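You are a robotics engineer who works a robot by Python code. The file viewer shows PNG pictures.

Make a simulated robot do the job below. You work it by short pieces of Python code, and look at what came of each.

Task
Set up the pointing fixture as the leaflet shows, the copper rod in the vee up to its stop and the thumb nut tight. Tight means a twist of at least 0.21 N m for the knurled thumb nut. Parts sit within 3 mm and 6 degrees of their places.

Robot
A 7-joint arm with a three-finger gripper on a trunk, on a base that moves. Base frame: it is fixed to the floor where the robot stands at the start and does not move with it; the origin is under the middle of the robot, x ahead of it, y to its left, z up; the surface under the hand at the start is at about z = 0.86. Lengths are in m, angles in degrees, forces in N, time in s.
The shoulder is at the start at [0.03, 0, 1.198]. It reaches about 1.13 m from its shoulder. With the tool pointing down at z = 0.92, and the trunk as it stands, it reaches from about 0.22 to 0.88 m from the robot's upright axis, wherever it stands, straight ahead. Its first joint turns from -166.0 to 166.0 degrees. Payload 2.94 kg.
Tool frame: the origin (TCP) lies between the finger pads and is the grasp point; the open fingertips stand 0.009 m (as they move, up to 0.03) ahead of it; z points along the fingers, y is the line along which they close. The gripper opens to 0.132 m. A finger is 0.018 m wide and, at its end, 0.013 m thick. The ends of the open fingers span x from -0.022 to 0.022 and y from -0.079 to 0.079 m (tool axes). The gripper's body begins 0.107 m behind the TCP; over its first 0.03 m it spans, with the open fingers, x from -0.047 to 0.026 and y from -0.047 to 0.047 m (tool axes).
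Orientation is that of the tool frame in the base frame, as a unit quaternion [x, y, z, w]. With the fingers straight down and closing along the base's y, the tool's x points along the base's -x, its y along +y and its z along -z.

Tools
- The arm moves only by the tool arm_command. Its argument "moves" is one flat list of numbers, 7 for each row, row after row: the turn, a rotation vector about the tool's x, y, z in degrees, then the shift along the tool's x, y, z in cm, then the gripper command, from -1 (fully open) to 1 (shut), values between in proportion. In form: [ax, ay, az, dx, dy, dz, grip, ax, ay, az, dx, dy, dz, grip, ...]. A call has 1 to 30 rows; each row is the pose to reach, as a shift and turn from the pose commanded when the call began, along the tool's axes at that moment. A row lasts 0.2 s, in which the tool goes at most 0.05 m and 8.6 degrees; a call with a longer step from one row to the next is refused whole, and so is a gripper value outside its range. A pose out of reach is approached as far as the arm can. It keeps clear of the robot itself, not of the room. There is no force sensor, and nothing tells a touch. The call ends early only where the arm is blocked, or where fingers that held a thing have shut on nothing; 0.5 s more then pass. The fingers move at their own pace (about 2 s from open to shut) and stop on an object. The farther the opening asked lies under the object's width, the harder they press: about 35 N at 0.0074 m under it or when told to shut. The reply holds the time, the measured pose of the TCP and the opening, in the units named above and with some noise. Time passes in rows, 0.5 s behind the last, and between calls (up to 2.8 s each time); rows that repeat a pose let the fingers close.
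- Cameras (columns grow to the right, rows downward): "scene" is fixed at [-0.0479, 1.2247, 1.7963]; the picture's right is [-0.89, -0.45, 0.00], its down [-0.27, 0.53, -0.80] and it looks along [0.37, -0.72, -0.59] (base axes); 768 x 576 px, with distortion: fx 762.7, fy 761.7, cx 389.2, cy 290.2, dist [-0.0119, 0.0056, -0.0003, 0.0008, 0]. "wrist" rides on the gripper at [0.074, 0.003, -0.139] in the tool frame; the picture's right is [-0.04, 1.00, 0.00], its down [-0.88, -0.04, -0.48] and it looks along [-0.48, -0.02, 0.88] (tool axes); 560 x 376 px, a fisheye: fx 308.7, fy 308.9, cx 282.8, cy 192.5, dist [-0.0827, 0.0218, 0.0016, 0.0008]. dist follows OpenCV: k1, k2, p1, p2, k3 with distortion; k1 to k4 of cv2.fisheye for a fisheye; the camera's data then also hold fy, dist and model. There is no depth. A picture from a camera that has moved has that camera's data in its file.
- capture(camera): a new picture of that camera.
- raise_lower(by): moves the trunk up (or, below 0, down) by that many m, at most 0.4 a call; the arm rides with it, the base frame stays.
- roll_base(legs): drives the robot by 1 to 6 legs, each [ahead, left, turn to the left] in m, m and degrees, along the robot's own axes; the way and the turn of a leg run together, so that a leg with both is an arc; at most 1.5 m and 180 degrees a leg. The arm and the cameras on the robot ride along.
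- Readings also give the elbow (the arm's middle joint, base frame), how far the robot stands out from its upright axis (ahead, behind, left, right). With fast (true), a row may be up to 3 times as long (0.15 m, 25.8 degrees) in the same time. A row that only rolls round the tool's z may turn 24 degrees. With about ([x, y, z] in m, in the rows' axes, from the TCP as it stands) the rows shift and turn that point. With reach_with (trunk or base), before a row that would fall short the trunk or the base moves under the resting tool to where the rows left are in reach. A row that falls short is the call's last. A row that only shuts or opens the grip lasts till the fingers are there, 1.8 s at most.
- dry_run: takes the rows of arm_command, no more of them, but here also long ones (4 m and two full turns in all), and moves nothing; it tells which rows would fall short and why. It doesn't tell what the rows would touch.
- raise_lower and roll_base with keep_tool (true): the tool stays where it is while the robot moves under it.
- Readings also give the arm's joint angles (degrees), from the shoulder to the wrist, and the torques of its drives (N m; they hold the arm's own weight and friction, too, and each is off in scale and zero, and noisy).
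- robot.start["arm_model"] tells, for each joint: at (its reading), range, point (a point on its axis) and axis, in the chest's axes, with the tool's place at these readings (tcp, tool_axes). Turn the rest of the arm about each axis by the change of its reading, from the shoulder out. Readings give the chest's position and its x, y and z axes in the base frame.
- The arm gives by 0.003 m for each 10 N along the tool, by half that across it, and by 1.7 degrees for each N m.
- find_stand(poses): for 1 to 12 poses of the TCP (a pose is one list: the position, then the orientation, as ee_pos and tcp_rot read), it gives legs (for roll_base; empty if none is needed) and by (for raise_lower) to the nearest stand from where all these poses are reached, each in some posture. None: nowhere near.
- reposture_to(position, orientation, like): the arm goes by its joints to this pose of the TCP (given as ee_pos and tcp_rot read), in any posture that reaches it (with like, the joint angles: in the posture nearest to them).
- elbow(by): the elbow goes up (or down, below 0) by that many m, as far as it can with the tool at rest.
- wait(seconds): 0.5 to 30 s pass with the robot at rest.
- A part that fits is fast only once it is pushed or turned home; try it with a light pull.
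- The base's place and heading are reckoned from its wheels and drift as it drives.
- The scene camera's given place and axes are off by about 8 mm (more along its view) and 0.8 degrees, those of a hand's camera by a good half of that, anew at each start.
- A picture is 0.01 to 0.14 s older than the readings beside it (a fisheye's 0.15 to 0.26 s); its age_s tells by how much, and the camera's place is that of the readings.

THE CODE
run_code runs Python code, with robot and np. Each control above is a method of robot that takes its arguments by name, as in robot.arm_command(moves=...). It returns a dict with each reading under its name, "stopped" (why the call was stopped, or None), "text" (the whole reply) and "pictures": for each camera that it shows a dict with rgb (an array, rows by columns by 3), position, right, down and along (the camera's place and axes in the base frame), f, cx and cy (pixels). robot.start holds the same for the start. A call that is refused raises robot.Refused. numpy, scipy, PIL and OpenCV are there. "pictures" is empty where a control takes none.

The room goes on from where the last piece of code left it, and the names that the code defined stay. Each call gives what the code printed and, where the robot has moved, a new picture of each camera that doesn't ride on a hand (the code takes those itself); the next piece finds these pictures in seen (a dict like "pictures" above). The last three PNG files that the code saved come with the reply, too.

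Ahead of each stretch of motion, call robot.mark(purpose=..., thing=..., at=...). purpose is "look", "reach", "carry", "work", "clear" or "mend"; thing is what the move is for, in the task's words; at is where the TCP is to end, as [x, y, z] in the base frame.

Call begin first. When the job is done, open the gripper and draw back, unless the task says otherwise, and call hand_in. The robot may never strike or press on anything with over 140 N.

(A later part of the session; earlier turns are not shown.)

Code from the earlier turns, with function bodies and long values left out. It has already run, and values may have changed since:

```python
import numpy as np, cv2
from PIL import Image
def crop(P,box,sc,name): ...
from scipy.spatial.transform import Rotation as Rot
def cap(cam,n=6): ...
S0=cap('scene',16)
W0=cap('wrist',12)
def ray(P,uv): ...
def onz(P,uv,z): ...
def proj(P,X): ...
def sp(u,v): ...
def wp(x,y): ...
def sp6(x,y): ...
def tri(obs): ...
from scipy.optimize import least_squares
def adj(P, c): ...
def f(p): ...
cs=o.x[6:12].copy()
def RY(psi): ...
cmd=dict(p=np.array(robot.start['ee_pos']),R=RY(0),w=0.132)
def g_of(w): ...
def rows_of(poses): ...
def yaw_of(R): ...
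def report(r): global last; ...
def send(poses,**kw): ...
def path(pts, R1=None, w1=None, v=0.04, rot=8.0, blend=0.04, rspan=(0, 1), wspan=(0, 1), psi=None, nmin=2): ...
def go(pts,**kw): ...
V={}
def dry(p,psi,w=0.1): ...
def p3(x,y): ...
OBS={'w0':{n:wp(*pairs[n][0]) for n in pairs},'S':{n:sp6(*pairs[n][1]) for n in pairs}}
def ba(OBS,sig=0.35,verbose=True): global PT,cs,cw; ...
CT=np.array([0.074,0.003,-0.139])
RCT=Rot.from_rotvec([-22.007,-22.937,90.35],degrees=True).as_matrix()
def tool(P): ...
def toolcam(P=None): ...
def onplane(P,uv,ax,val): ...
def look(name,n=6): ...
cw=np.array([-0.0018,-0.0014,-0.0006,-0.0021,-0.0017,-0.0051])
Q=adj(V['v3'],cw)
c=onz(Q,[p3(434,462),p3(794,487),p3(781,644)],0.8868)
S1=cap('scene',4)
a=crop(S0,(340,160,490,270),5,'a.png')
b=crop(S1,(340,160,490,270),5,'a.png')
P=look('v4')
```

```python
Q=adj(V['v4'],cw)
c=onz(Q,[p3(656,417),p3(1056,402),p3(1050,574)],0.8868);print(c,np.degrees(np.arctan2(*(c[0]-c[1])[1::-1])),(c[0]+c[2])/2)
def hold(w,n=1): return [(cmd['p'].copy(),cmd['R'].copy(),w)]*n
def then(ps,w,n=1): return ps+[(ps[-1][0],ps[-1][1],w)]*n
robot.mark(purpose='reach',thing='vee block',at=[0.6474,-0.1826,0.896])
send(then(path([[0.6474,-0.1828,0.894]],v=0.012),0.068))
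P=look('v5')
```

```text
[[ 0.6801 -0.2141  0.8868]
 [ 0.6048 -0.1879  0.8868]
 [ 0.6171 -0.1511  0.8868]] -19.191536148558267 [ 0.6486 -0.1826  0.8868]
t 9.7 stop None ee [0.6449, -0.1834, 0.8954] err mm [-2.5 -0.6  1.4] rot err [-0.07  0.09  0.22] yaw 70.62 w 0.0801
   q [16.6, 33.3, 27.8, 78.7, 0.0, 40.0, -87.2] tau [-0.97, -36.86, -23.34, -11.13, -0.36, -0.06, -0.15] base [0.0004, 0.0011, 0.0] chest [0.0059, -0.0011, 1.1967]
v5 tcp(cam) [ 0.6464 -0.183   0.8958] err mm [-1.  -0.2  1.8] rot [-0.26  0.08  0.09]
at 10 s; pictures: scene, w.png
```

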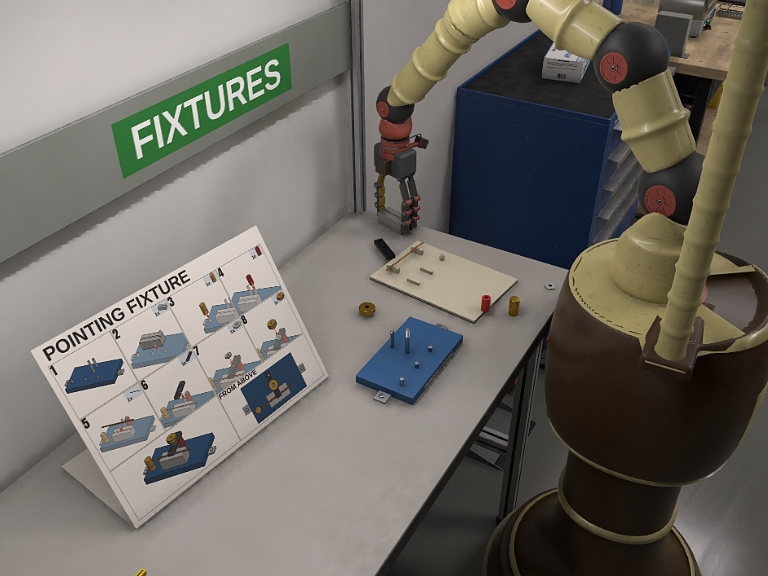

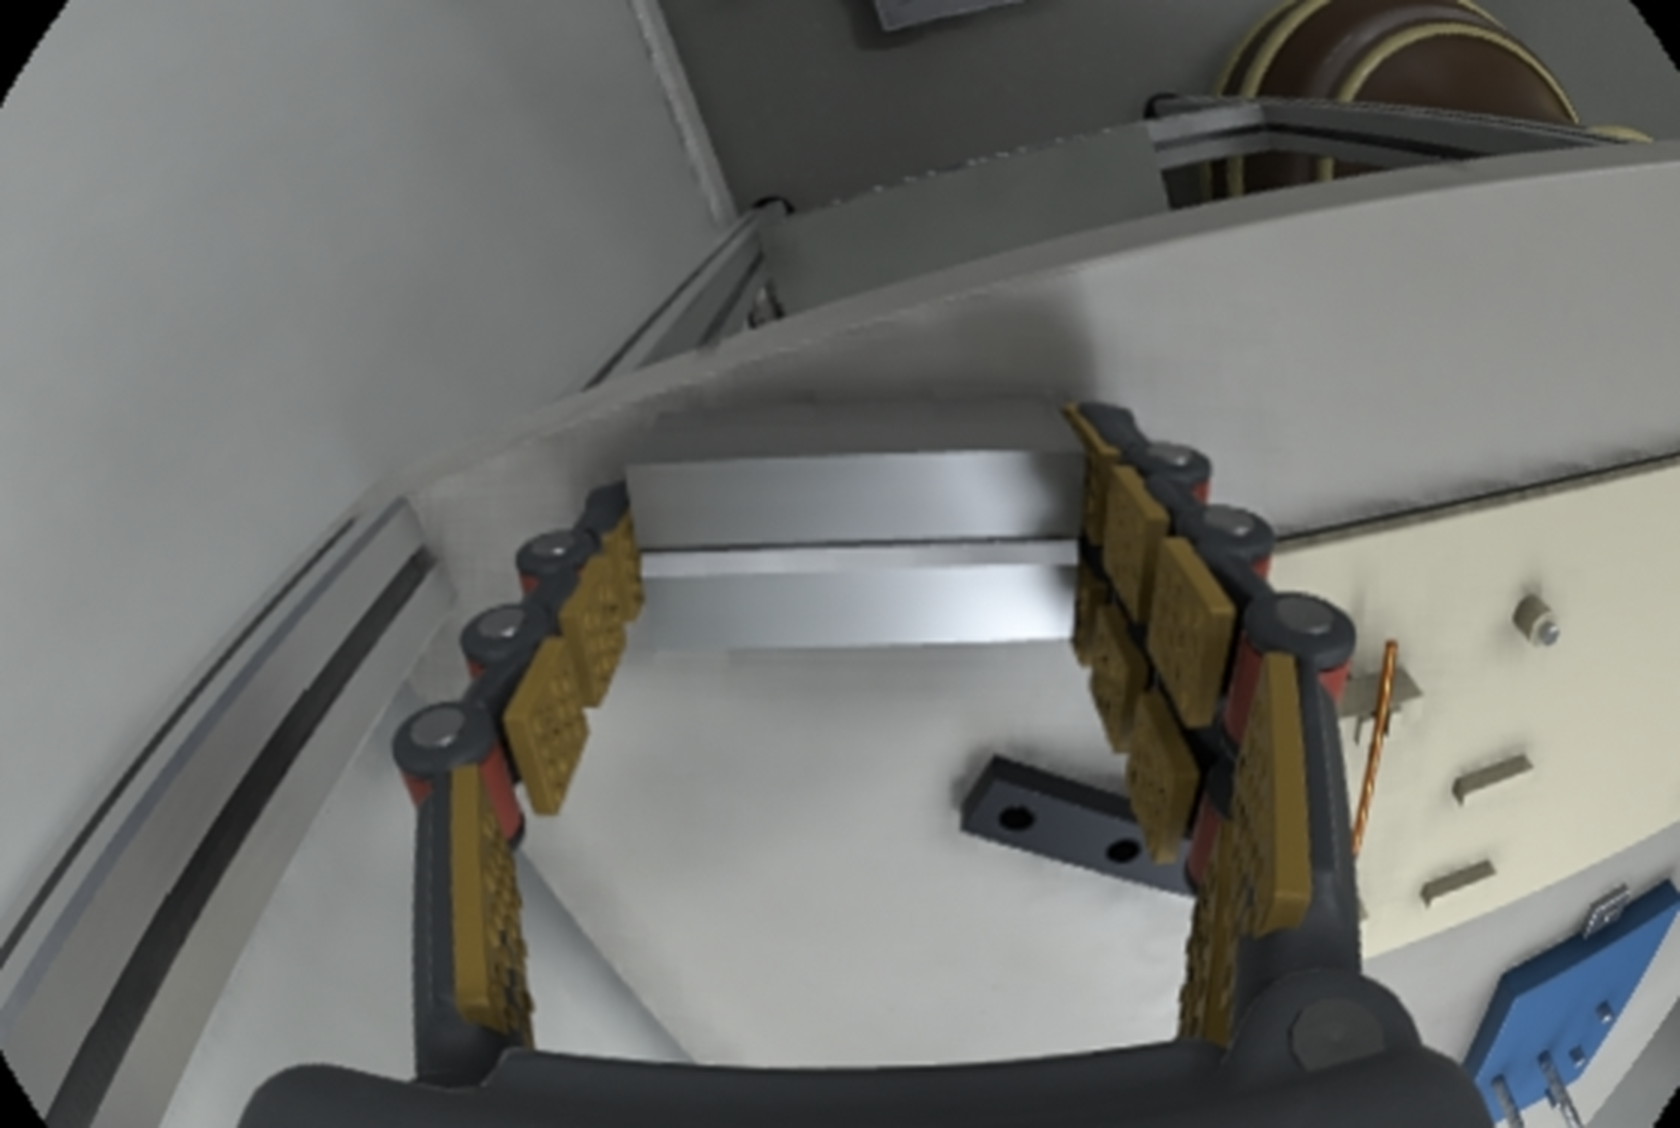

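```python
robot.mark(purpose='carry',thing='vee block',at=[0.3765,0.242,0.912])
go([[0.6474,-0.1828,0.985],[0.425,0.195,0.99]],psi=-3.3,v=0.045,blend=0.045,rspan=(0.08,1))
P=look('v6');S2=cap('scene',4)
```

```text
15 rows
t 13.7 stop None ee [0.4232, 0.1956, 0.9919] err mm [-1.8  0.6  1.9] rot err [-0.11  0.23 -0.02] yaw -3.32 w 0.0801
   q [-26.4, 1.2, 33.9, 110.5, 0.1, 34.4, 29.7] tau [-0.21, -25.57, -21.65, -12.54, -0.02, 0.19, -0.17] base [0.0004, 0.0011, 0.0] chest [0.0055, 0.0033, 1.1976]
v6 tcp(cam) [0.4251 0.1955 0.9918] err mm [0.1 0.5 1.8] rot [-0.15  0.33 -0.2 ]
at 14 s; pictures: scene, w.png
```

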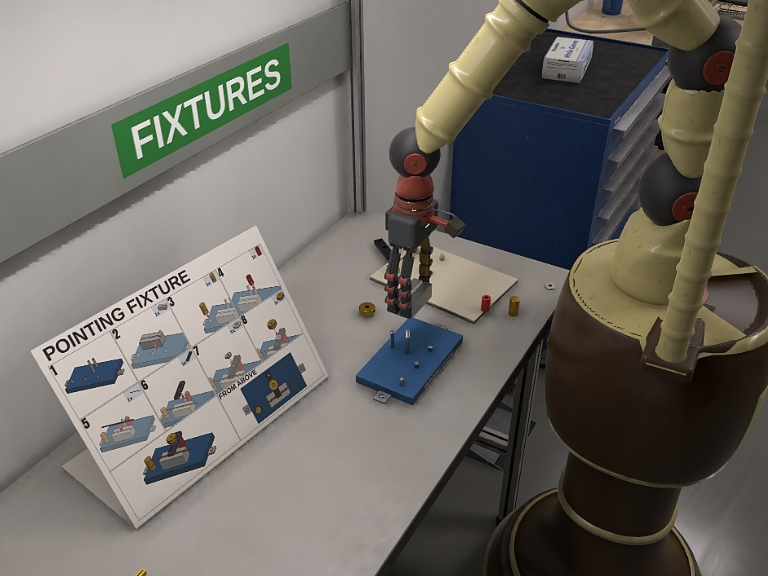

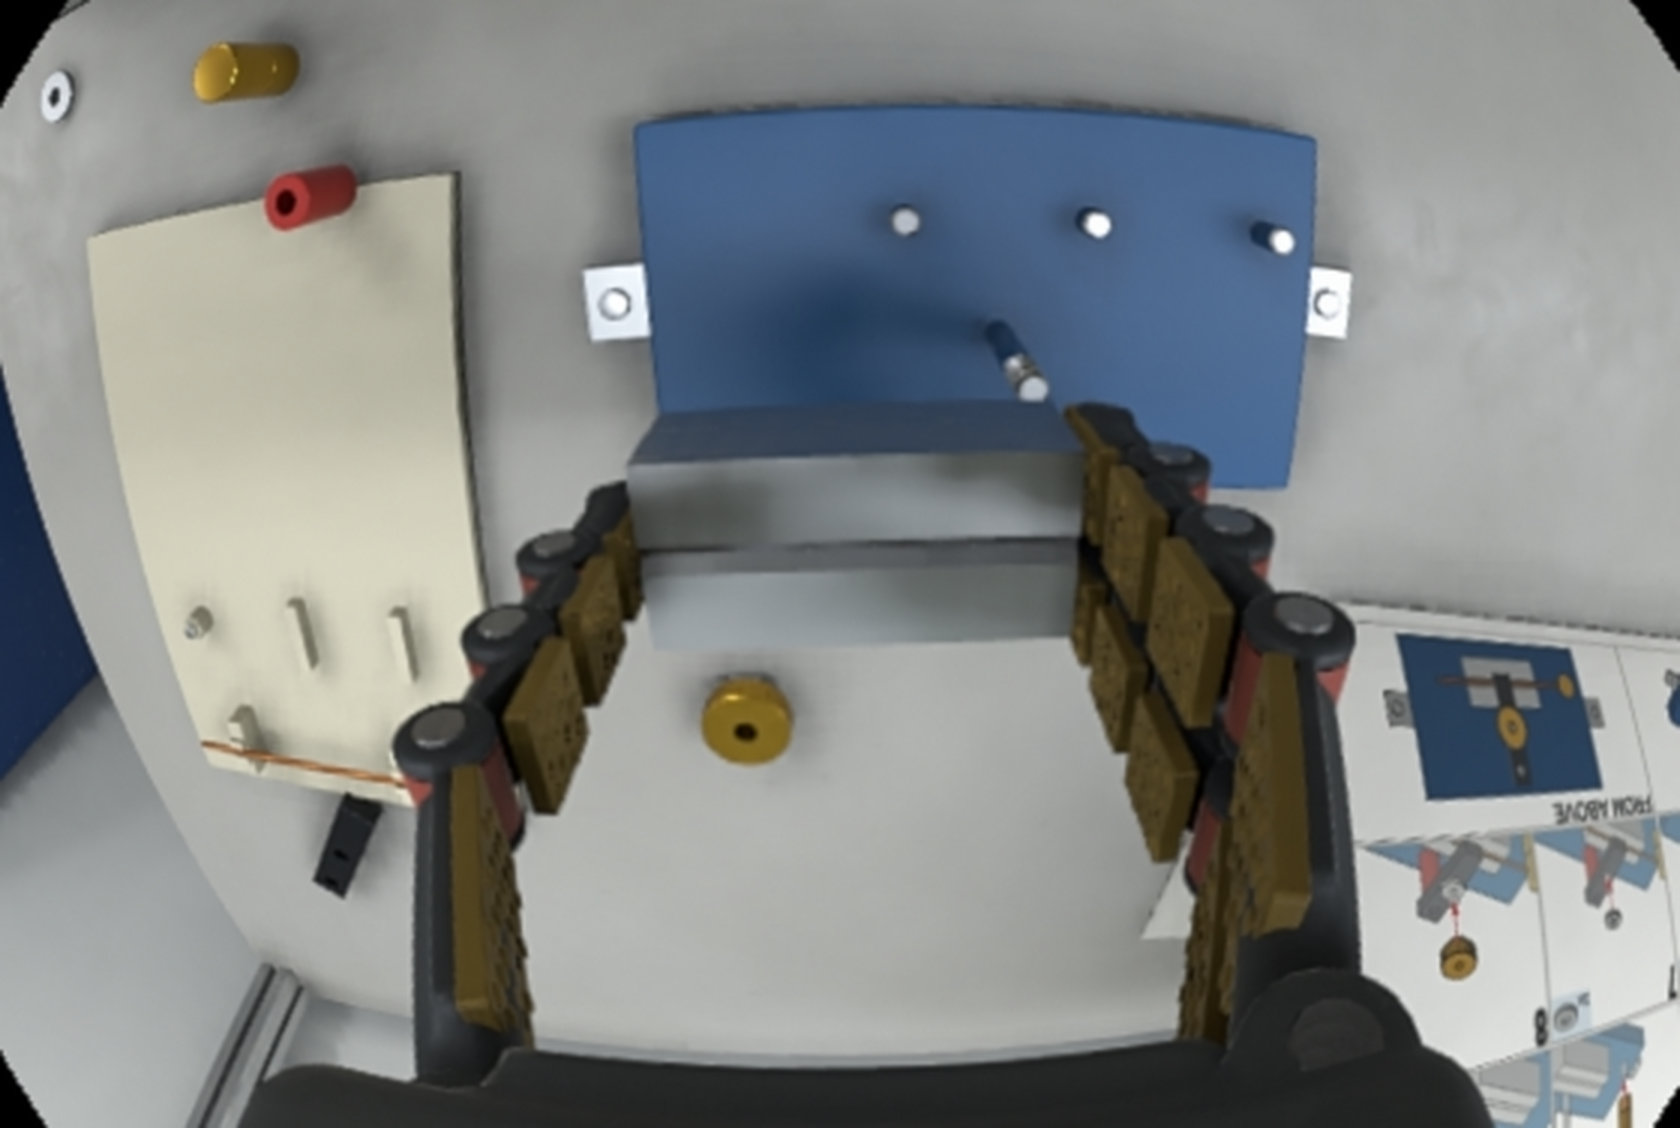

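```python
def O3(**k): return {n:p3(*u) for n,u in k.items()}
OBS['v6']=O3(pNm=(636,127),pNp=(1316,140),pFp=(1286,487),pin1=(905,220),pin2=(1097,224),pinS=(1281,241),stud=(1033,388),nut=(746,732),red=(286,202),brass=(215,73),washer=(55,96),matC=(88,240),ball=(194,628),rodA=(203,744),matA=(210,767),sh1=(341,855),sh2=(332,880))
OBS['v3']=O3(matA=(989,591),matB=(982,1010),matC=(1670,541),rodA=(1116,692),rodB=(1071,1009),sh1=(860,847),sh2=(761,802),red=(1594,871),pNm=(1501,982))
OBS['v4']=O3(sh1=(1105,788),sh2=(1004,754),matB=(1207,950),ball=(1505,586),pNm=(1661,868),pFm=(1495,961),pin1=(1590,985),pin2=(1567,1031),stud=(1560,1094),heel=(1503,1095))
TIPU=np.array([p3(502,528),p3(522,606),p3(1222,440),p3(1212,525),p3(1205,566),p3(1193,640)])
TIPX=np.array([[.0086,-.066,.0086],[-.0086,-.066,.0086],[.0216,.066,.0086],[.0044,.066,.0086],[-.0044,.066,.0086],[-.0216,.066,.0086]])
DV={}
def cam(v): return adj(V[v],cs) if V[v]['model']!='fisheye' else adj(V[v],cw+DV.get(v,np.zeros(6)))
def ba(OBS,sig=0.35,verbose=True):
    global cw,cs,PT
    names=sorted({n for v in OBS for n in OBS[v] if sum(n in OBS[k] for k in OBS)>1})
    X0=np.array([tri([(cam(v),OBS[v][n]) for v in OBS if n in OBS[v]]) for n in names])
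    idx={v:[i for i,n in enumerate(names) if n in OBS[v]] for v in OBS};U={v:np.array([OBS[v][names[i]] for i in idx[v]]) for v in OBS}
    wv=[v for v in OBS if v!='S'];k=12+6*len(wv)
    def f(p):
        X=p[k:].reshape(-1,3);d=p[12:k].reshape(-1,6)
        r=[(proj(adj(V[v],p[6:12] if v=='S' else p[:6]+d[wv.index(v)]),X[idx[v]])-U[v]).ravel()/sig for v in OBS]
        Q=dict(W0);Q['position']=CT.copy();Q['right'],Q['down'],Q['along']=RCT.T
        r.append((proj(adj(Q,p[:6]),TIPX)-TIPU).ravel()/1.5)
        return np.concatenate(r+[p[:3]/0.003,p[3:6]/0.005,p[6:9]/0.006,p[9:12]/0.009,d[:,:3].ravel()/0.0007,d[:,3:].ravel()/0.0015])
    o=least_squares(f,np.r_[cw,cs,np.zeros(6*len(wv)),X0.ravel()],x_scale=0.001,loss='soft_l1',f_scale=2)
    cw=o.x[:6].copy();cs=o.x[6:12].copy();PT=dict(zip(names,o.x[k:].reshape(-1,3)))
    for i,v in enumerate(wv): DV[v]=o.x[12+6*i:18+6*i];print(v,DV[v])
    sd=np.sqrt(np.diag(np.linalg.inv(o.jac.T@o.jac)))
    print('cost',o.cost,len(o.fun)-len(o.x),'cw',cw,sd[:6],'cs',cs)
    if verbose:
        for i,n in enumerate(names):print(n,PT[n],sd[k+3*i:k+3+3*i])
ba(OBS)
T=toolcam()
print(onplane(T,[p3(629,464),p3(655,648),p3(659,412)],1,-0.04),onplane(T,[p3(1085,451),p3(1072,636),p3(1051,402)],1,0.04))
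crop(V['v6'],(180,20,470,230),5.5,'a.png')
```

```text
w0 [ 0.0001 -0.0003  0.      0.0007 -0.0007  0.001 ]
v1 [-0.0004  0.0004  0.0008 -0.0001 -0.0014 -0.0019]
v2 [-0.0004  0.     -0.0009 -0.0002  0.0012  0.0022]
v6 [ 0.0005 -0.     -0.0007 -0.001   0.0005 -0.0012]
v3 [-0.0007 -0.0006 -0.      0.0004  0.0003  0.0001]
v4 [ 0.0009 -0.0005  0.0002  0.0002 -0.0002 -0.0005]
cost 69.96845453897713 145 cw [-0.0011 -0.0028 -0.0009 -0.009  -0.0032 -0.0046] [0.0005 0.0004 0.0009 0.0017 0.0017 0.0019] cs [ 0.0001 -0.0053  0.0146  0.0118  0.0046  0.004 ]
ball [ 0.4852 -0.0908  0.8772] [0.0006 0.0007 0.001 ]
brass [0.284  0.0125 0.8943] [0.0008 0.0009 0.0011]
heel [0.4444 0.236  0.9131] [0.0009 0.0011 0.0011]
matA [ 0.5679 -0.1402  0.8664] [0.0005 0.0006 0.0011]
matB [0.5968 0.0368 0.8657] [0.0006 0.0008 0.0011]
matC [ 0.3134 -0.0975  0.8643] [0.0008 0.0009 0.001 ]
nut [0.5459 0.1445 0.876 ] [0.0007 0.0007 0.0011]
pFm [0.4558 0.1351 0.8757] [0.0008 0.0009 0.0011]
pFp [0.4677 0.3331 0.8754] [0.001  0.0011 0.0012]
pNm [0.341  0.1424 0.8748] [0.0008 0.0008 0.0011]
pNp [0.3532 0.3404 0.8754] [0.0011 0.0012 0.0012]
pin1 [0.3771 0.2129 0.8856] [0.0008 0.0009 0.0011]
pin2 [0.3803 0.2648 0.8864] [0.0009 0.001  0.0012]
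pinS [0.3838 0.3193 0.8912] [0.001  0.0011 0.0012]
red [0.3353 0.0356 0.8962] [0.0007 0.0008 0.001 ]
rodA [ 0.5421 -0.1156  0.8822] [0.0005 0.0006 0.001 ]
rodB [0.5647 0.0219 0.8829] [0.0006 0.0008 0.0011]
sh1 [ 0.6174 -0.0714  0.873 ] [0.0005 0.0006 0.001 ]
sh2 [ 0.6409 -0.0926  0.87  ] [0.0005 0.0006 0.0011]
stud [0.4126 0.2371 0.9313] [0.0008 0.0009 0.0011]
v1 [ 0.5169 -0.1912  0.8883] [0.0006 0.0006 0.0012]
v2 [ 0.5245 -0.154   0.8886] [0.0006 0.0006 0.0012]
v3 [ 0.6032 -0.1696  0.8876] [0.0006 0.0006 0.0013]
v4 [ 0.5953 -0.207   0.888 ] [0.0006 0.0006 0.0014]
washer [ 0.2453 -0.1106  0.8609] [0.0009 0.001  0.0011]
[[ 0.0194 -0.04    0.0098]
 [-0.0177 -0.04    0.0076]
 [ 0.0197 -0.04    0.0376]] [[ 0.0194  0.04    0.0086]
 [-0.0177  0.04    0.0071]
 [ 0.0184  0.04    0.039 ]]
at 14 s; pictures: a.png
```

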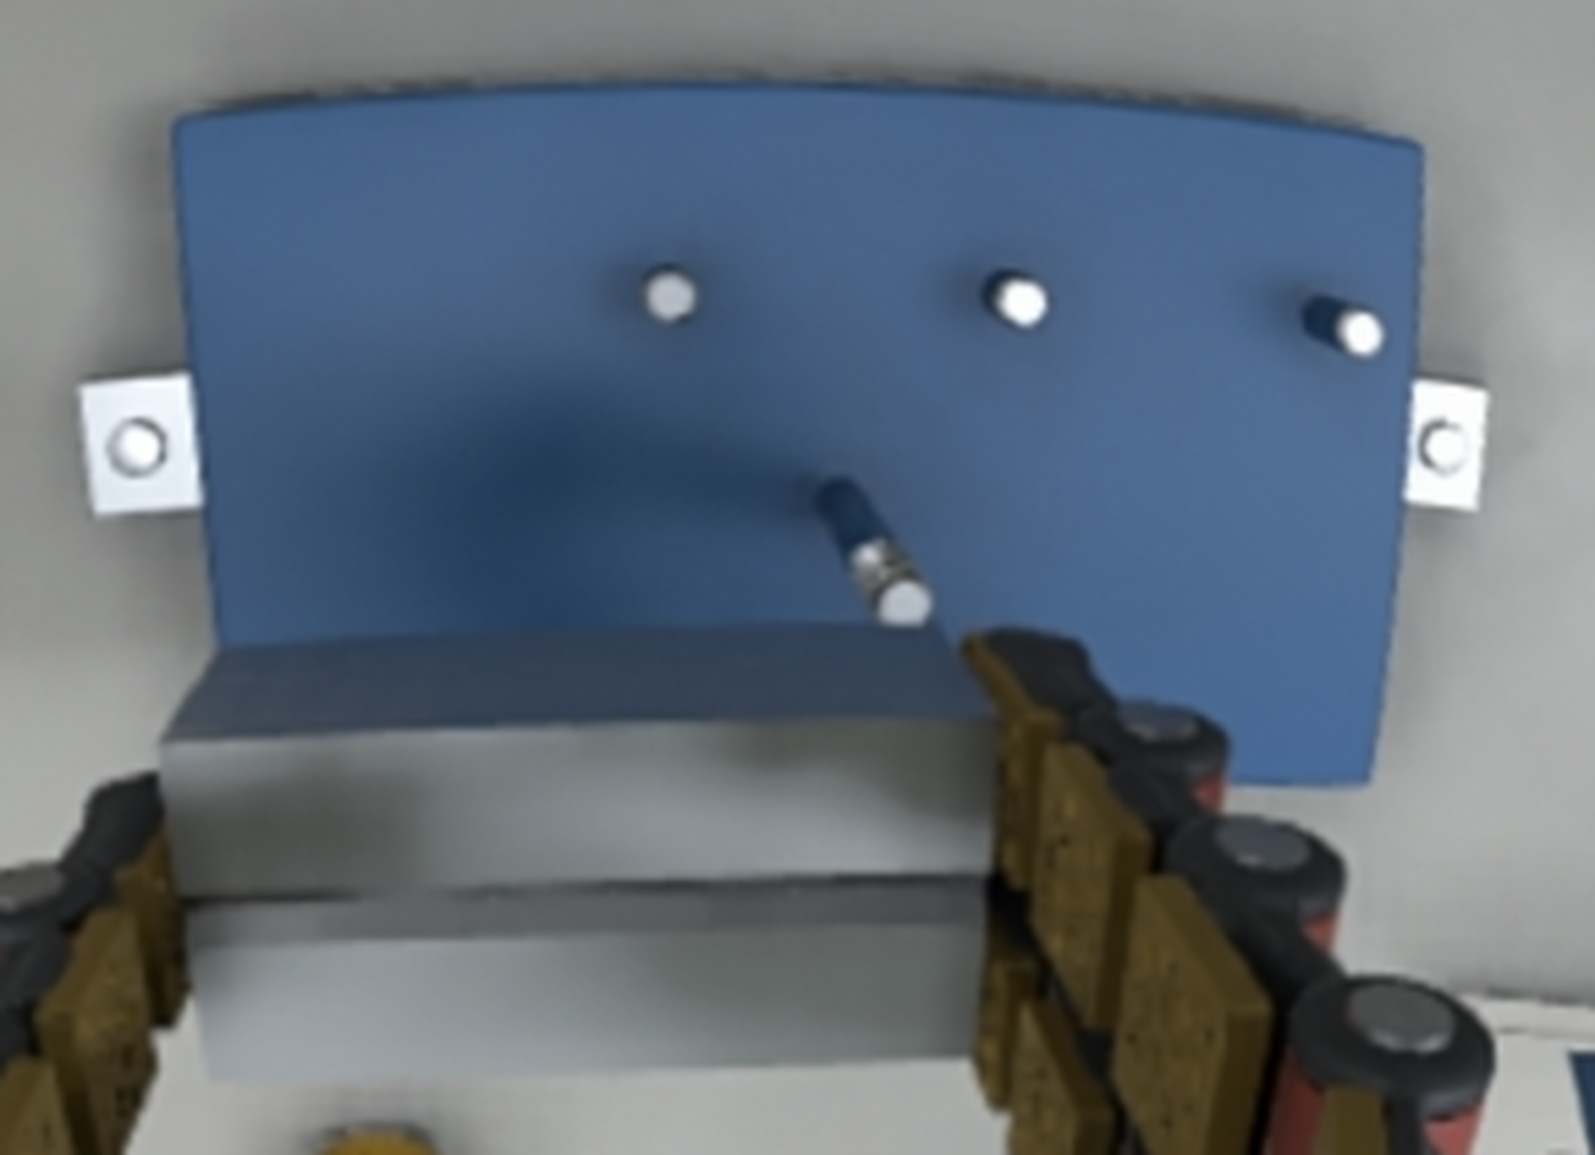

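```python
robot.mark(purpose='carry',thing='vee block',at=[0.379,0.239,0.913])
go([[0.3792,0.2385,0.985],[0.3792,0.2385,0.928]],psi=-3.45,v=0.025,blend=0.02)
P=look('v7')
```

```text
6 rows
t 15.3 stop None ee [0.377, 0.2386, 0.9294] err mm [-2.2  0.1  1.4] rot err [-0.11  0.23  0.13] yaw -3.32 w 0.0801
   q [-34.4, 4.6, 38.7, 111.1, 0.1, 25.6, 37.7] tau [-0.11, -26.43, -21.57, -11.24, -0.02, 0.32, -0.21] base [0.0004, 0.0011, 0.0] chest [0.0044, 0.0041, 1.1965]
v7 tcp(cam) [0.377  0.2385 0.9287] err mm [-2.2  0.   0.7] rot [-0.07  0.37  0.06]
at 15 s; pictures: scene, w.png
```

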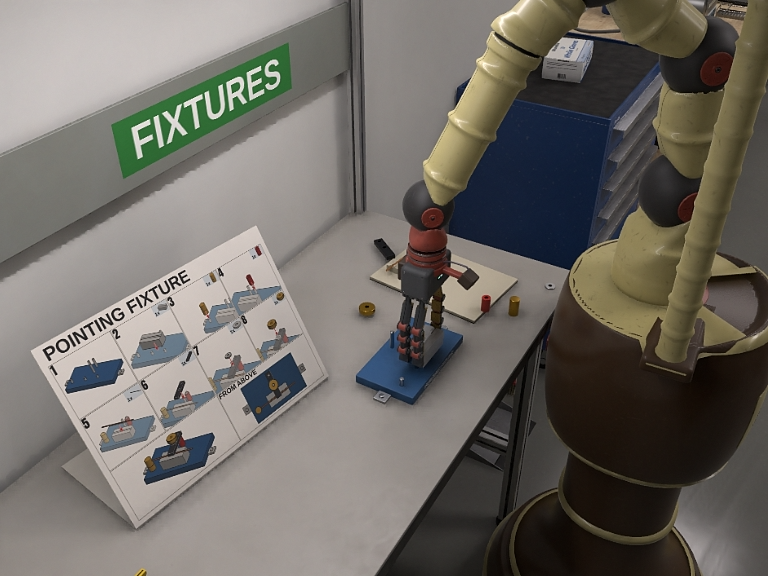

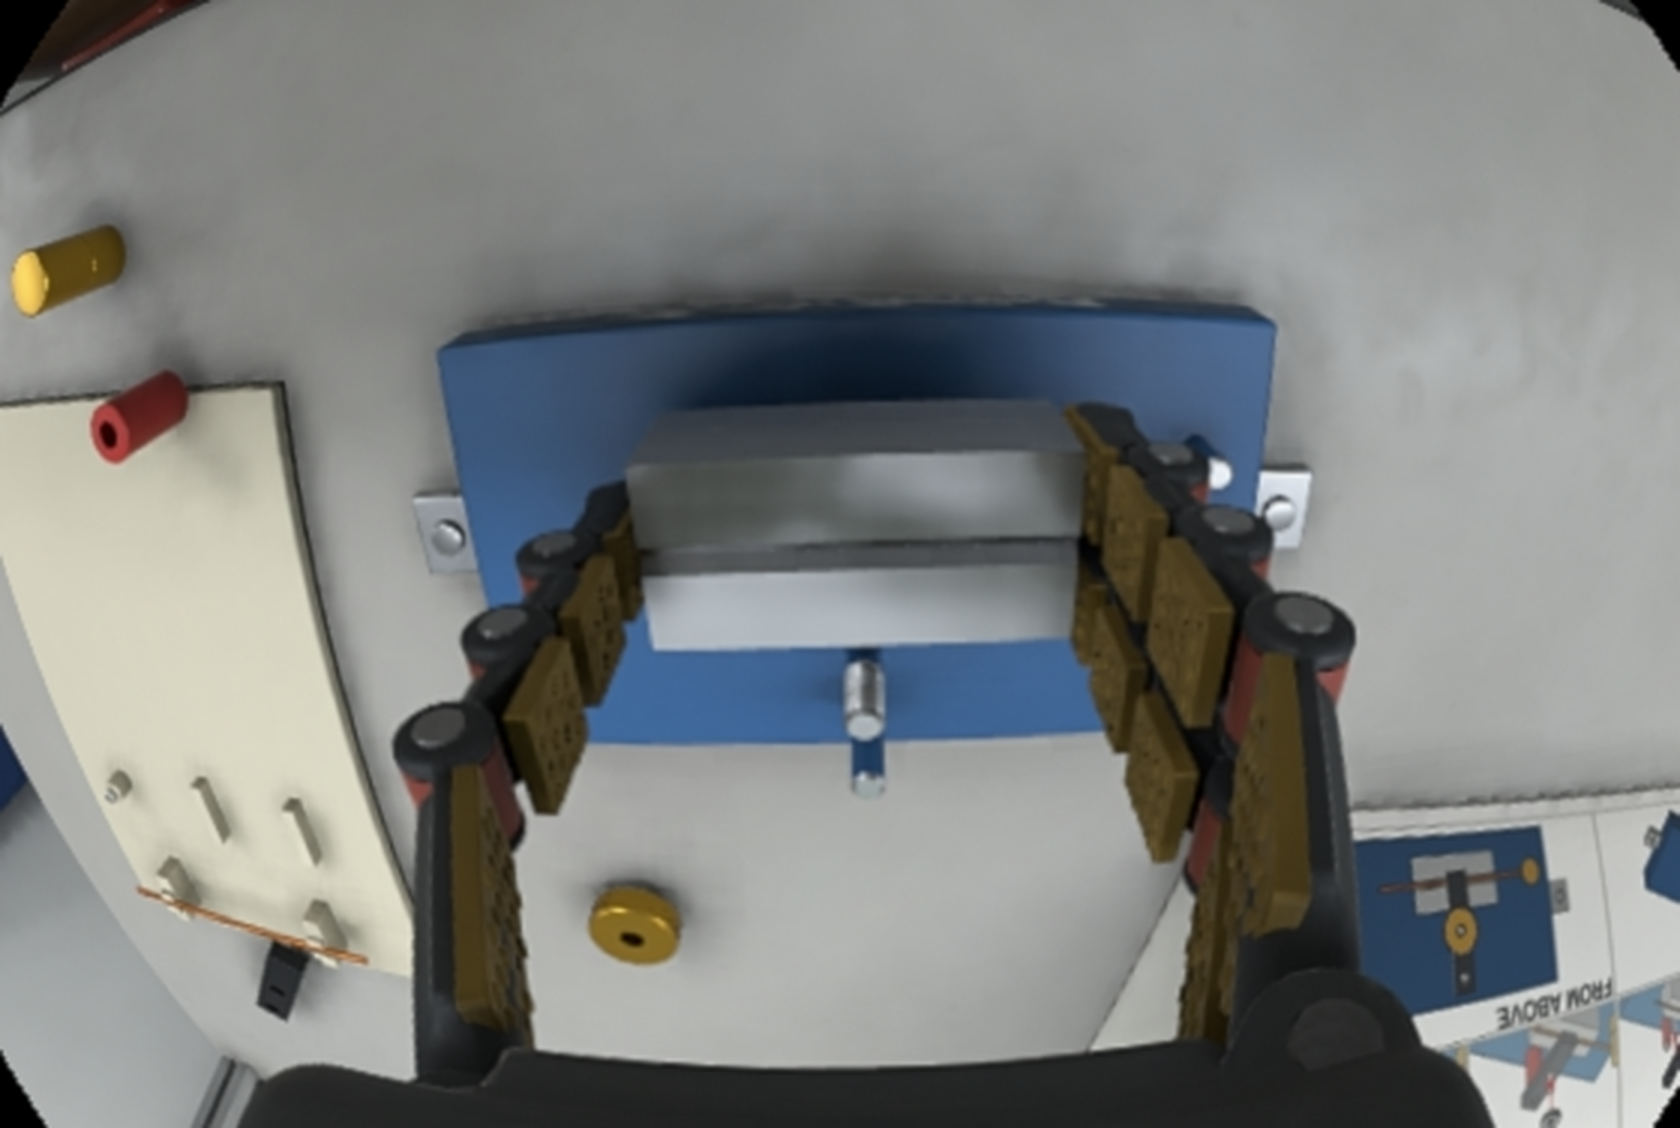

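```python
OBS['v7']=O3(pNm=(440,352),pNp=(1276,324),pinS=(1218,472),stud=(865,724),heel=(868,784),nut=(631,939),red=(108,434),brass=(29,282),rodA=(139,890),rodB=(367,961),ball=(112,794),sh1=(277,989),bolt1=(446,539),bolt2=(1281,514))
OBS['v6'].update(O3(bolt1=(614,303),bolt2=(1327,304)))
ba(OBS)
from scipy.ndimage import map_coordinates,gaussian_filter1d
def seg(a,b,n=14,t0=0.06,t1=0.94):
    a=np.array(a,float);b=np.array(b,float);t=np.linspace(t0,t1,n)[:,None]
    return a+(b-a)*t,np.tile((b-a)/np.linalg.norm(b-a),(n,1))
def arc(c,r,a0=0,a1=360,n=20):
    a=np.radians(np.linspace(a0,a1,n,endpoint=(a1-a0)<360))
    return np.array(c)+r*np.stack([np.cos(a),np.sin(a),0*a],1),np.stack([-np.sin(a),np.cos(a),0*a],1)
def cat(L): return np.vstack([l[0] for l in L]),np.vstack([l[1] for l in L])
def xf(XT,R,p): return XT[0]@R.T+p,XT[1]@R.T
def edges(Q,XT,rng=2.5,minmag=3):
    u=proj(Q,XT[0]);t=proj(Q,XT[0]+1e-4*XT[1])-u;t/=np.linalg.norm(t,axis=1,keepdims=True);n=np.stack([-t[:,1],t[:,0]],1)
    s=np.arange(-rng-1.5,rng+1.51,0.1);prof=0
    for k in(-0.7,0,0.7):
        g=u[:,None]+s[None,:,None]*n[:,None]+k*t[:,None]
        prof=prof+np.stack([map_coordinates(Q['rgb'][...,c],[g[...,1],g[...,0]],order=1,mode='nearest') for c in range(3)],-1)/3
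    d=np.linalg.norm(gaussian_filter1d(prof,6,axis=1,order=1,mode='nearest'),axis=2)*10
    d[:,:15]=0;d[:,-15:]=0
    i=d.argmax(1);ok=(d.max(1)>minmag)&(i>15)&(i<len(s)-16)&(u[:,0]>2)&(u[:,1]>2)&(u[:,0]<Q['rgb'].shape[1]-3)&(u[:,1]<Q['rgb'].shape[0]-3)
    return u+s[i][:,None]*n,n,ok
def efit(model,p0,prior,rngs=(3,2,1.5),sig=0.3):
    # model(p) -> list of (camera, (points,tangents))
    p0=np.array(p0,float);p=p0.copy();prior=np.array(prior,float)
    for rng in rngs:
        E=[edges(Q,XT,rng) for Q,XT in model(p)]
        def f(q): return np.concatenate([(((proj(Q,XT[0])-e[0])*e[1]).sum(1))[e[2]]/sig for (Q,XT),e in zip(model(q),E)]+[(q-p0)/prior])
        o=least_squares(f,p,x_scale=prior,loss='cauchy',f_scale=1.5);p=o.x
    sd=np.sqrt(np.diag(np.linalg.pinv(o.jac.T@o.jac)))
    print('fit',p,'sd',sd,'med res px',round(float(np.median(np.abs(o.fun[:-len(p)]))*sig),2),'n',len(o.fun)-len(p))
    return p
def show(Q,Xs,box=None,sc=None,name='a.png',gain=1):
    u=proj(Q,np.vstack(Xs))
    if box is None:
        box=(max(0,int(u[:,0].min()-15)),max(0,int(u[:,1].min()-15)),min(Q['rgb'].shape[1],int(u[:,0].max()+15)),min(Q['rgb'].shape[0],int(u[:,1].max()+15)))
    if sc is None: sc=max(2,min(12,int(min(1400/(box[2]-box[0]),900/(box[3]-box[1])))))
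    im=np.array(crop(np.clip(Q['rgb']*gain,0,255),box,sc,name))
    for x in u: cv2.circle(im,(int(round((x[0]+0.5-box[0])*sc-0.5)),int(round((x[1]+0.5-box[1])*sc-0.5))),1,(0,255,0),-1)
    Image.fromarray(im).save(name);print(name,'box',box,'sc',sc)
def RZ(a): return Rot.from_euler('z',a,degrees=True).as_matrix()
Q7=cam('v7');p7,R7=tool(V['v7'])
def blk(p):
    a,b,h=p[6]/2,0.04,p[7]
    XT=cat([seg((-a,-b,h),(-a,b,h)),seg((a,-b,h),(a,b,h)),seg((-a,-b,0),(-a,b,0)),seg((-a,-b,h),(a,-b,h)),seg((-a,b,h),(a,b,h)),seg((-a,-b,0),(-a,-b,h),6,.15,.8),seg((-a,b,0),(-a,b,h),6,.15,.8)])
    return [(Q7,xf(XT,Rot.from_rotvec(p[3:6],degrees=True).as_matrix(),p[:3]))]
pb=efit(blk,np.r_[p7+R7@[0.0005,0,0.0383],0,0.3,-3.4,0.038,0.030],[.003,.003,.003,.4,.4,1,.001,.001])
show(Q7,[blk(pb)[0][1][0]])
print((PT['pin1']+PT['pin2'])/2,np.degrees(np.arctan2(*(PT['pinS']-PT['pin1'])[:2])),np.degrees(np.arctan2(*(PT['pNp']-PT['pNm'])[:2])))
```

```text
w0 [ 0.0003 -0.0004  0.0001  0.0008 -0.0005  0.0011]
v1 [-0.0004  0.0002  0.001   0.0005 -0.0011 -0.0021]
v2 [-0.0005 -0.0002 -0.0006  0.0002  0.0013  0.0023]
v6 [ 0.0002 -0.0009 -0.0002 -0.0005  0.001  -0.0009]
v3 [-0.0007 -0.0008  0.0001  0.0009  0.0003  0.0003]
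v4 [ 0.0009 -0.0006  0.0003  0.0004 -0.0003 -0.0005]
v7 [ 0.0005  0.0034 -0.002  -0.0029 -0.0006 -0.0008]
cost 90.2209626896849 171 cw [-0.0008 -0.0029 -0.0011 -0.0095 -0.0041 -0.0071] [0.0005 0.0004 0.0009 0.0016 0.0016 0.0019] cs [ 0.0029 -0.0035  0.0136  0.0126  0.0031  0.003 ]
ball [ 0.485  -0.0911  0.8768] [0.0006 0.0006 0.001 ]
bolt1 [0.3928 0.126  0.8667] [0.0008 0.0008 0.0016]
bolt2 [0.407  0.3498 0.8644] [0.0013 0.0013 0.0022]
brass [0.2833 0.0117 0.8935] [0.0008 0.0009 0.001 ]
heel [0.4436 0.2349 0.9123] [0.0009 0.0007 0.0011]
matA [ 0.5678 -0.1404  0.8661] [0.0005 0.0006 0.0011]
matB [0.5964 0.0369 0.8653] [0.0006 0.0008 0.0011]
matC [ 0.3132 -0.0982  0.8637] [0.0008 0.0008 0.001 ]
nut [0.5452 0.1443 0.8754] [0.0007 0.0006 0.0011]
pFm [0.4551 0.1349 0.875 ] [0.0008 0.0008 0.0011]
pFp [0.4667 0.3329 0.8745] [0.001  0.0009 0.0012]
pNm [0.3405 0.142  0.8739] [0.0008 0.0007 0.001 ]
pNp [0.3522 0.3399 0.8742] [0.0011 0.0009 0.0012]
pin1 [0.3763 0.2126 0.8848] [0.0009 0.0007 0.0011]
pin2 [0.3794 0.2646 0.8855] [0.0009 0.0008 0.0012]
pinS [0.3827 0.3192 0.8901] [0.001  0.0008 0.0012]
red [0.3349 0.035  0.8955] [0.0007 0.0007 0.001 ]
rodA [ 0.5419 -0.1157  0.8817] [0.0005 0.0006 0.001 ]
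rodB [0.5643 0.0221 0.8823] [0.0006 0.0006 0.001 ]
sh1 [ 0.6172 -0.0714  0.8726] [0.0005 0.0006 0.001 ]
sh2 [ 0.6408 -0.0926  0.8697] [0.0005 0.0006 0.0011]
stud [0.4118 0.2369 0.9307] [0.0008 0.0007 0.0011]
v1 [ 0.5169 -0.1915  0.8879] [0.0006 0.0006 0.0012]
v2 [ 0.5243 -0.1542  0.8882] [0.0006 0.0006 0.0012]
v3 [ 0.6032 -0.1697  0.8873] [0.0006 0.0006 0.0013]
v4 [ 0.5953 -0.2072  0.8877] [0.0006 0.0006 0.0014]
washer [ 0.245  -0.1115  0.8602] [0.0009 0.001  0.0011]
fit [ 0.3756  0.2389  0.8813  0.2301 -0.639  -3.1141  0.0312  0.0438] sd [0.0003 0.0002 0.0014 0.3801 0.4707 0.1593 0.0002 0.0014] med res px 0.16 n 54
a.png box (193, 111, 376, 221) sc 7
[0.3779 0.2386 0.8851] 3.4200969520408093 3.3734953133627155
at 15 s; pictures: a.png
```

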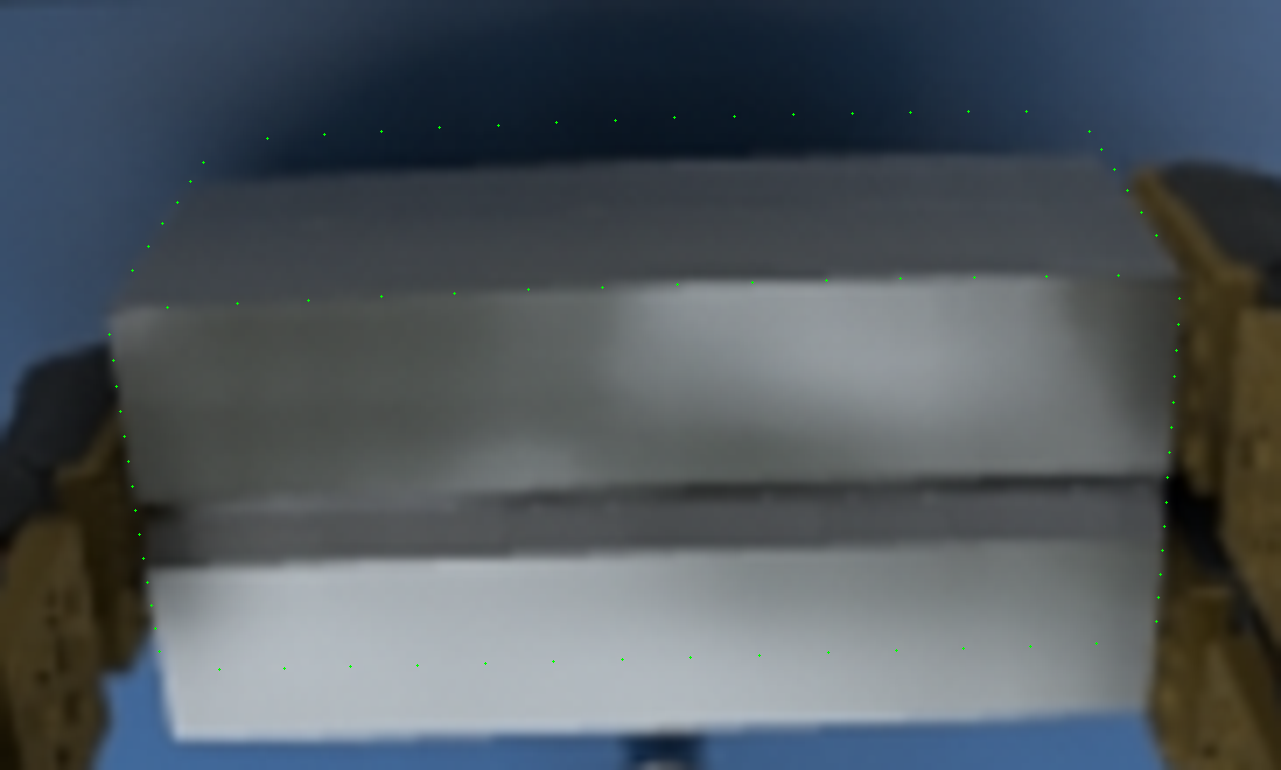

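```python
P=look('v7b')
def shift(A,B,box):
    a=A['rgb'][box[1]:box[3],box[0]:box[2]].mean(2).astype(np.float32);b=B['rgb'][box[1]:box[3],box[0]:box[2]].mean(2).astype(np.float32)
    M=np.eye(2,3,dtype=np.float32);cc,M=cv2.findTransformECC(a,b,M,cv2.MOTION_TRANSLATION);return M[:,2],cc
print(shift(V['v7'],V['v7b'],(0,60,170,170)),shift(V['v3'],V['v3b'],(230,220,370,340)),P['age_s'])
A=cap('wrist',1);B=cap('wrist',1);print(shift(A,B,(0,60,170,170)),A['age_s'],B['age_s'])
for v in ('v6','v7'):
    Q=cam(v)
    print(v,{n:np.round(proj(Q,PT[n])[0]-OBS[v][n],1) for n in OBS[v]})
    Q=adj(V[v],cw)
    print(v,'raw',{n:np.round(proj(Q,PT[n])[0]-OBS[v][n],1) for n in OBS[v]})
```

```text
v7b tcp(cam) [0.377  0.2385 0.9287] err mm [-2.2  0.   0.7] rot [-0.07  0.37  0.06]
(array([-0.0006,  0.0014], dtype=float32), 0.9999904050944987) (array([ 0.0005, -0.0012], dtype=float32), 0.999995820219079) 0.199
(array([ 0.0006, -0.0044], dtype=float32), 0.9999406731145819) 0.199 0.199
v6 {'pNm': array([ 0.2, -0.1]), 'pNp': array([-0.2, -0.1]), 'pFp': array([ 0. , -0.2]), 'pin1': array([-0. ,  0.1]), 'pin2': array([-0.1, -0.1]), 'pinS': array([ 0.1, -0.2]), 'stud': array([-0.1,  0.1]), 'nut': array([-0.2,  0. ]), 'red': array([-0.1,  0. ]), 'brass': array([0.2, 0. ]), 'washer': array([0.1, 0.2]), 'matC': array([ 0.2, -0.5]), 'ball': array([-0.4,  0.5]), 'rodA': array([ 0.3, -0.2]), 'matA': array([-0.1, -0.6]), 'sh1': array([0.1, 0.3]), 'sh2': array([-0. ,  0.7]), 'bolt1': array([0.1, 0.1]), 'bolt2': array([0.2, 0. ])}
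v6 raw {'pNm': array([ 0.6, -0.8]), 'pNp': array([ 0., -1.]), 'pFp': array([ 0.5, -1.1]), 'pin1': array([ 0.4, -0.8]), 'pin2': array([ 0.3, -1.1]), 'pinS': array([ 0.4, -1.3]), 'stud': array([ 0.5, -1.1]), 'nut': array([ 0.3, -0.6]), 'red': array([ 0.2, -0.7]), 'brass': array([ 0.5, -0.6]), 'washer': array([ 0.4, -0.2]), 'matC': array([ 0.5, -0.9]), 'ball': array([-0.2,  0.1]), 'rodA': array([ 0.6, -0.5]), 'matA': array([ 0.2, -0.9]), 'sh1': array([0.4, 0.1]), 'sh2': array([0.3, 0.5]), 'bolt1': array([ 0.5, -0.7]), 'bolt2': array([ 0.6, -0.9])}
v7 {'pNm': array([-0.3, -0.3]), 'pNp': array([0.2, 0.1]), 'pinS': array([-0.1,  0.2]), 'stud': array([ 0.1, -0.1]), 'heel': array([0.2, 0.1]), 'nut': array([0.2, 0.1]), 'red': array([-0. , -0.1]), 'brass': array([0.1, 0.2]), 'rodA': array([-0.3, -0.2]), 'rodB': array([-0.1,  0.1]), 'ball': array([ 0. , -0.1]), 'sh1': array([0.1, 0.6]), 'bolt1': array([-0.1, -0. ]), 'bolt2': array([-0.2, -0.1])}
v7 raw {'pNm': array([-1.4,  4.6]), 'pNp': array([2.1, 4.8]), 'pinS': array([1.5, 5.7]), 'stud': array([0.7, 7.2]), 'heel': array([0.7, 6.3]), 'nut': array([0.4, 4.5]), 'red': array([-1.7,  4.5]), 'brass': array([-2. ,  4.1]), 'rodA': array([-0.6,  3.3]), 'rodB': array([-0.1,  4. ]), 'ball': array([-0.5,  3.6]), 'sh1': array([0.1, 3.9]), 'bolt1': array([-0.8,  5. ]), 'bolt2': array([1.2, 4.7])}
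at 15 s; pictures: w.png
```

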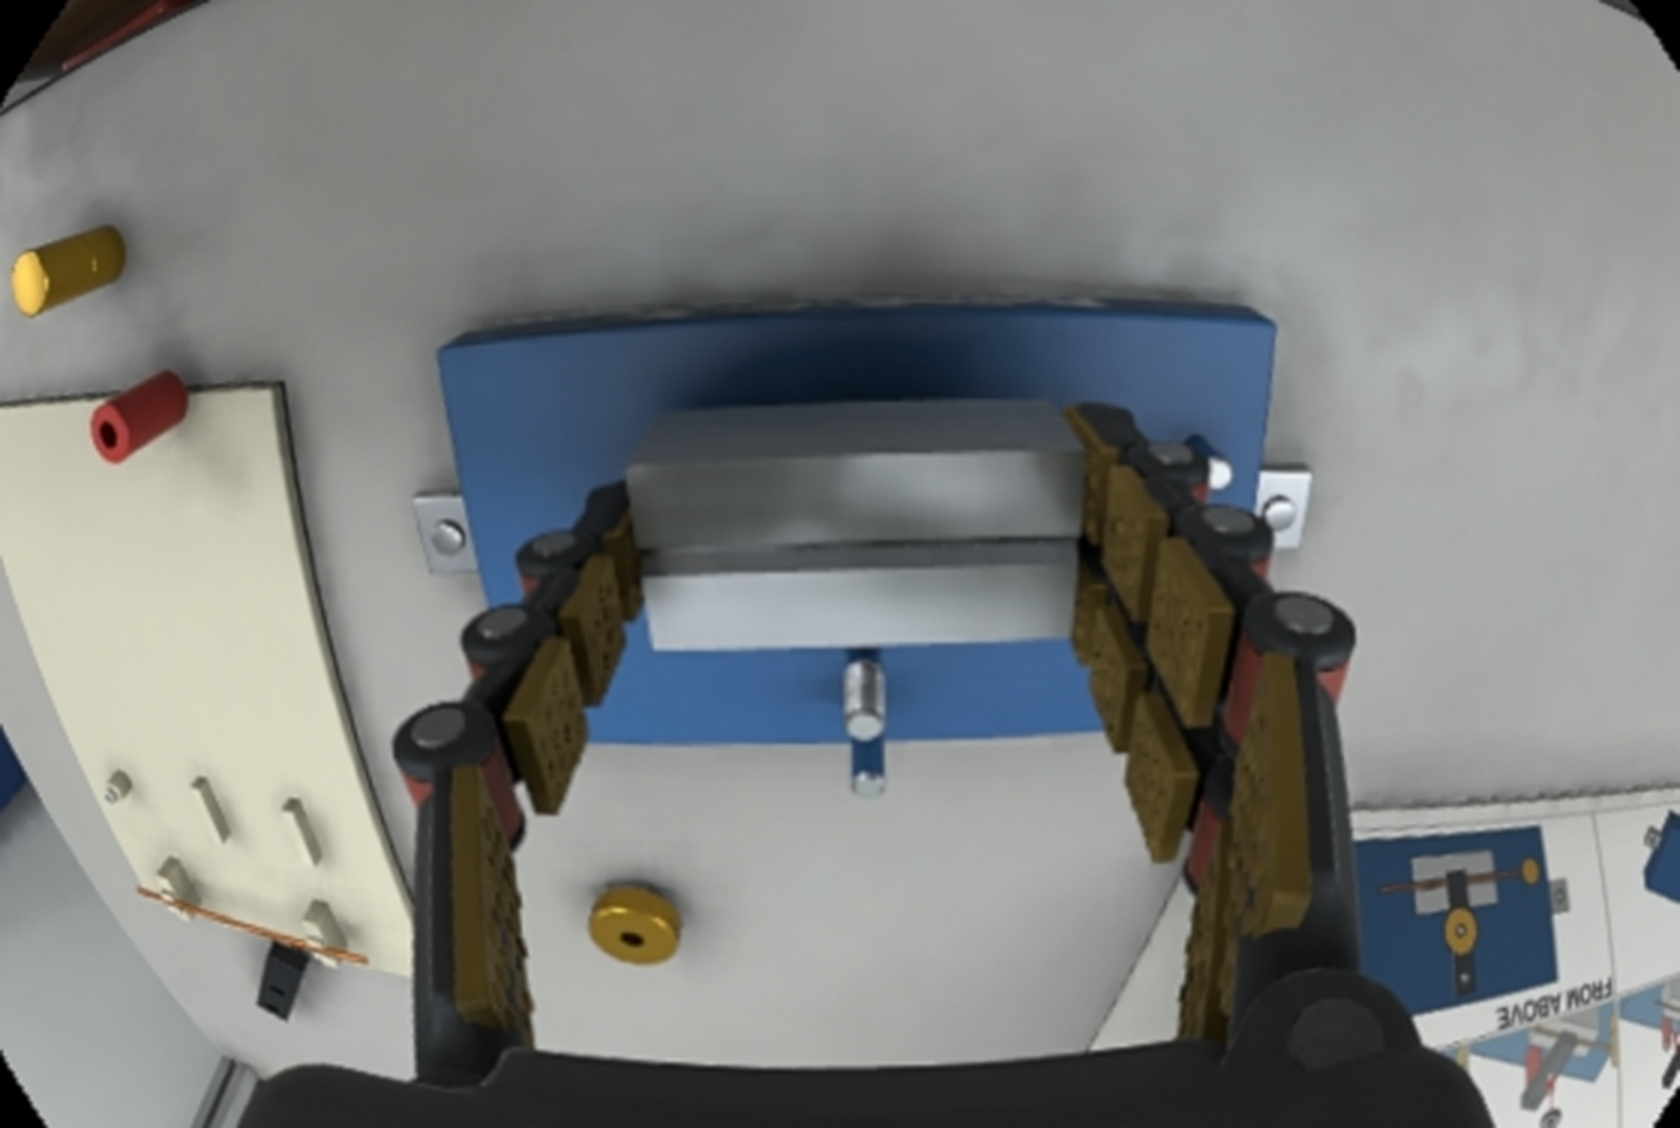

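```python
report(robot.wait(seconds=0.5))
P=look('v8')
print(shift(V['v7'],V['v8'],(0,60,170,170)),shift(V['v7'],V['v8'],(270,220,310,270)))
def track(a,b,names=None,r=7):
    out={}
    for n,u in OBS[a].items():
        if names and n not in names: continue
        x,y=int(round(u[0])),int(round(u[1]))
        try:
            d,cc=shift(V[a],V[b],(max(0,x-r),max(0,y-r),x+r+1,y+r+1))
            if cc>0.97: out[n]=(u[0]+d[0],u[1]+d[1])
        except Exception as e: pass
    return out
OBS['v8']=track('v7','v8');print({n:np.round(np.subtract(OBS['v8'][n],OBS['v7'][n]),1) for n in OBS['v8']})
def locate(v,obs=None,sp=0.002,sr=0.002):
    obs=obs or OBS[v];ns=[n for n in obs if n in PT];X=np.array([PT[n] for n in ns]);U=np.array([obs[n] for n in ns])
    o=least_squares(lambda d:np.r_[(proj(adj(V[v],cw+d),X)-U).ravel()/0.3,d[:3]/sp,d[3:]/sr],np.zeros(6),x_scale=.001,loss='soft_l1')
    DV[v]=o.x;p,R=tcp(v);print(v,'tcp',p,'vs cmd mm',np.round(1000*(p-V[v]['cp']),2),'rot',np.round(Rot.from_matrix(R@V[v]['cR'].T).as_rotvec(degrees=True),2),'res',np.abs(o.fun[:-6]).max()*0.3)
def tcp(v):
    Q=cam(v);T=toolcam();M=np.stack([Q['right'],Q['down'],Q['along']],1);Mt=np.stack([T['right'],T['down'],T['along']],1)
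    R=M@Mt.T;return Q['position']-R@T['position'],R
locate('v6');locate('v7');locate('v8')
Q7=cam('v8');p7,R7=tcp('v8')
pb=efit(blk,np.r_[p7+R7@[0.0005,0,0.0383],0,0.3,-3.4,0.038,0.030],[.003,.003,.003,.4,.4,1,.001,.001])
show(Q7,[blk(pb)[0][1][0]])
```

```text
t 15.8 stop None ee [0.3773, 0.2388, 0.9297] err mm [-1.9  0.3  1.7] rot err [-0.11  0.23  0.13] yaw -3.32 w 0.0801
   q [-34.4, 4.6, 38.7, 111.0, 0.1, 25.7, 37.6] tau [-0.6, -26.82, -21.84, -10.81, -0.19, 0.22, -0.13] base [0.0004, 0.0011, 0.0] chest [0.0044, 0.0041, 1.1965]
v8 tcp(cam) [0.3773 0.2387 0.9289] err mm [-1.9  0.2  0.9] rot [-0.09  0.39  0.05]
(array([-1.6126,  1.8817], dtype=float32), 0.9962052834489611) (array([1.3584, 4.2409], dtype=float32), 0.9392399218908868)
{'pNm': array([-0.8,  1.8]), 'pNp': array([2.3, 1.8]), 'brass': array([-2.1,  1.2]), 'ball': array([-1. ,  2.6])}
v6 tcp [0.4242 0.1959 0.9916] vs cmd mm [-0.78  0.93  1.62] rot [-0.12  0.26 -0.12] res 0.6758501526582564
v7 tcp [0.3795 0.2387 0.9323] vs cmd mm [0.26 0.2  4.31] rot [-0.15  0.22  0.08] res 0.5614521018554228
v8 tcp [0.379  0.2378 0.9294] vs cmd mm [-0.23 -0.67  1.38] rot [0.03 0.4  0.08] res 0.41303640801393726
fit [ 0.3781  0.2378  0.8921 -0.0025 -0.2412 -3.2764  0.0381  0.0302] sd [0.0001 0.0001 0.0004 0.2487 0.2724 0.117  0.0001 0.0005] med res px 0.15 n 82
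a.png box (193, 117, 376, 231) sc 7
at 16 s; pictures: scene, w.png, a.png
```

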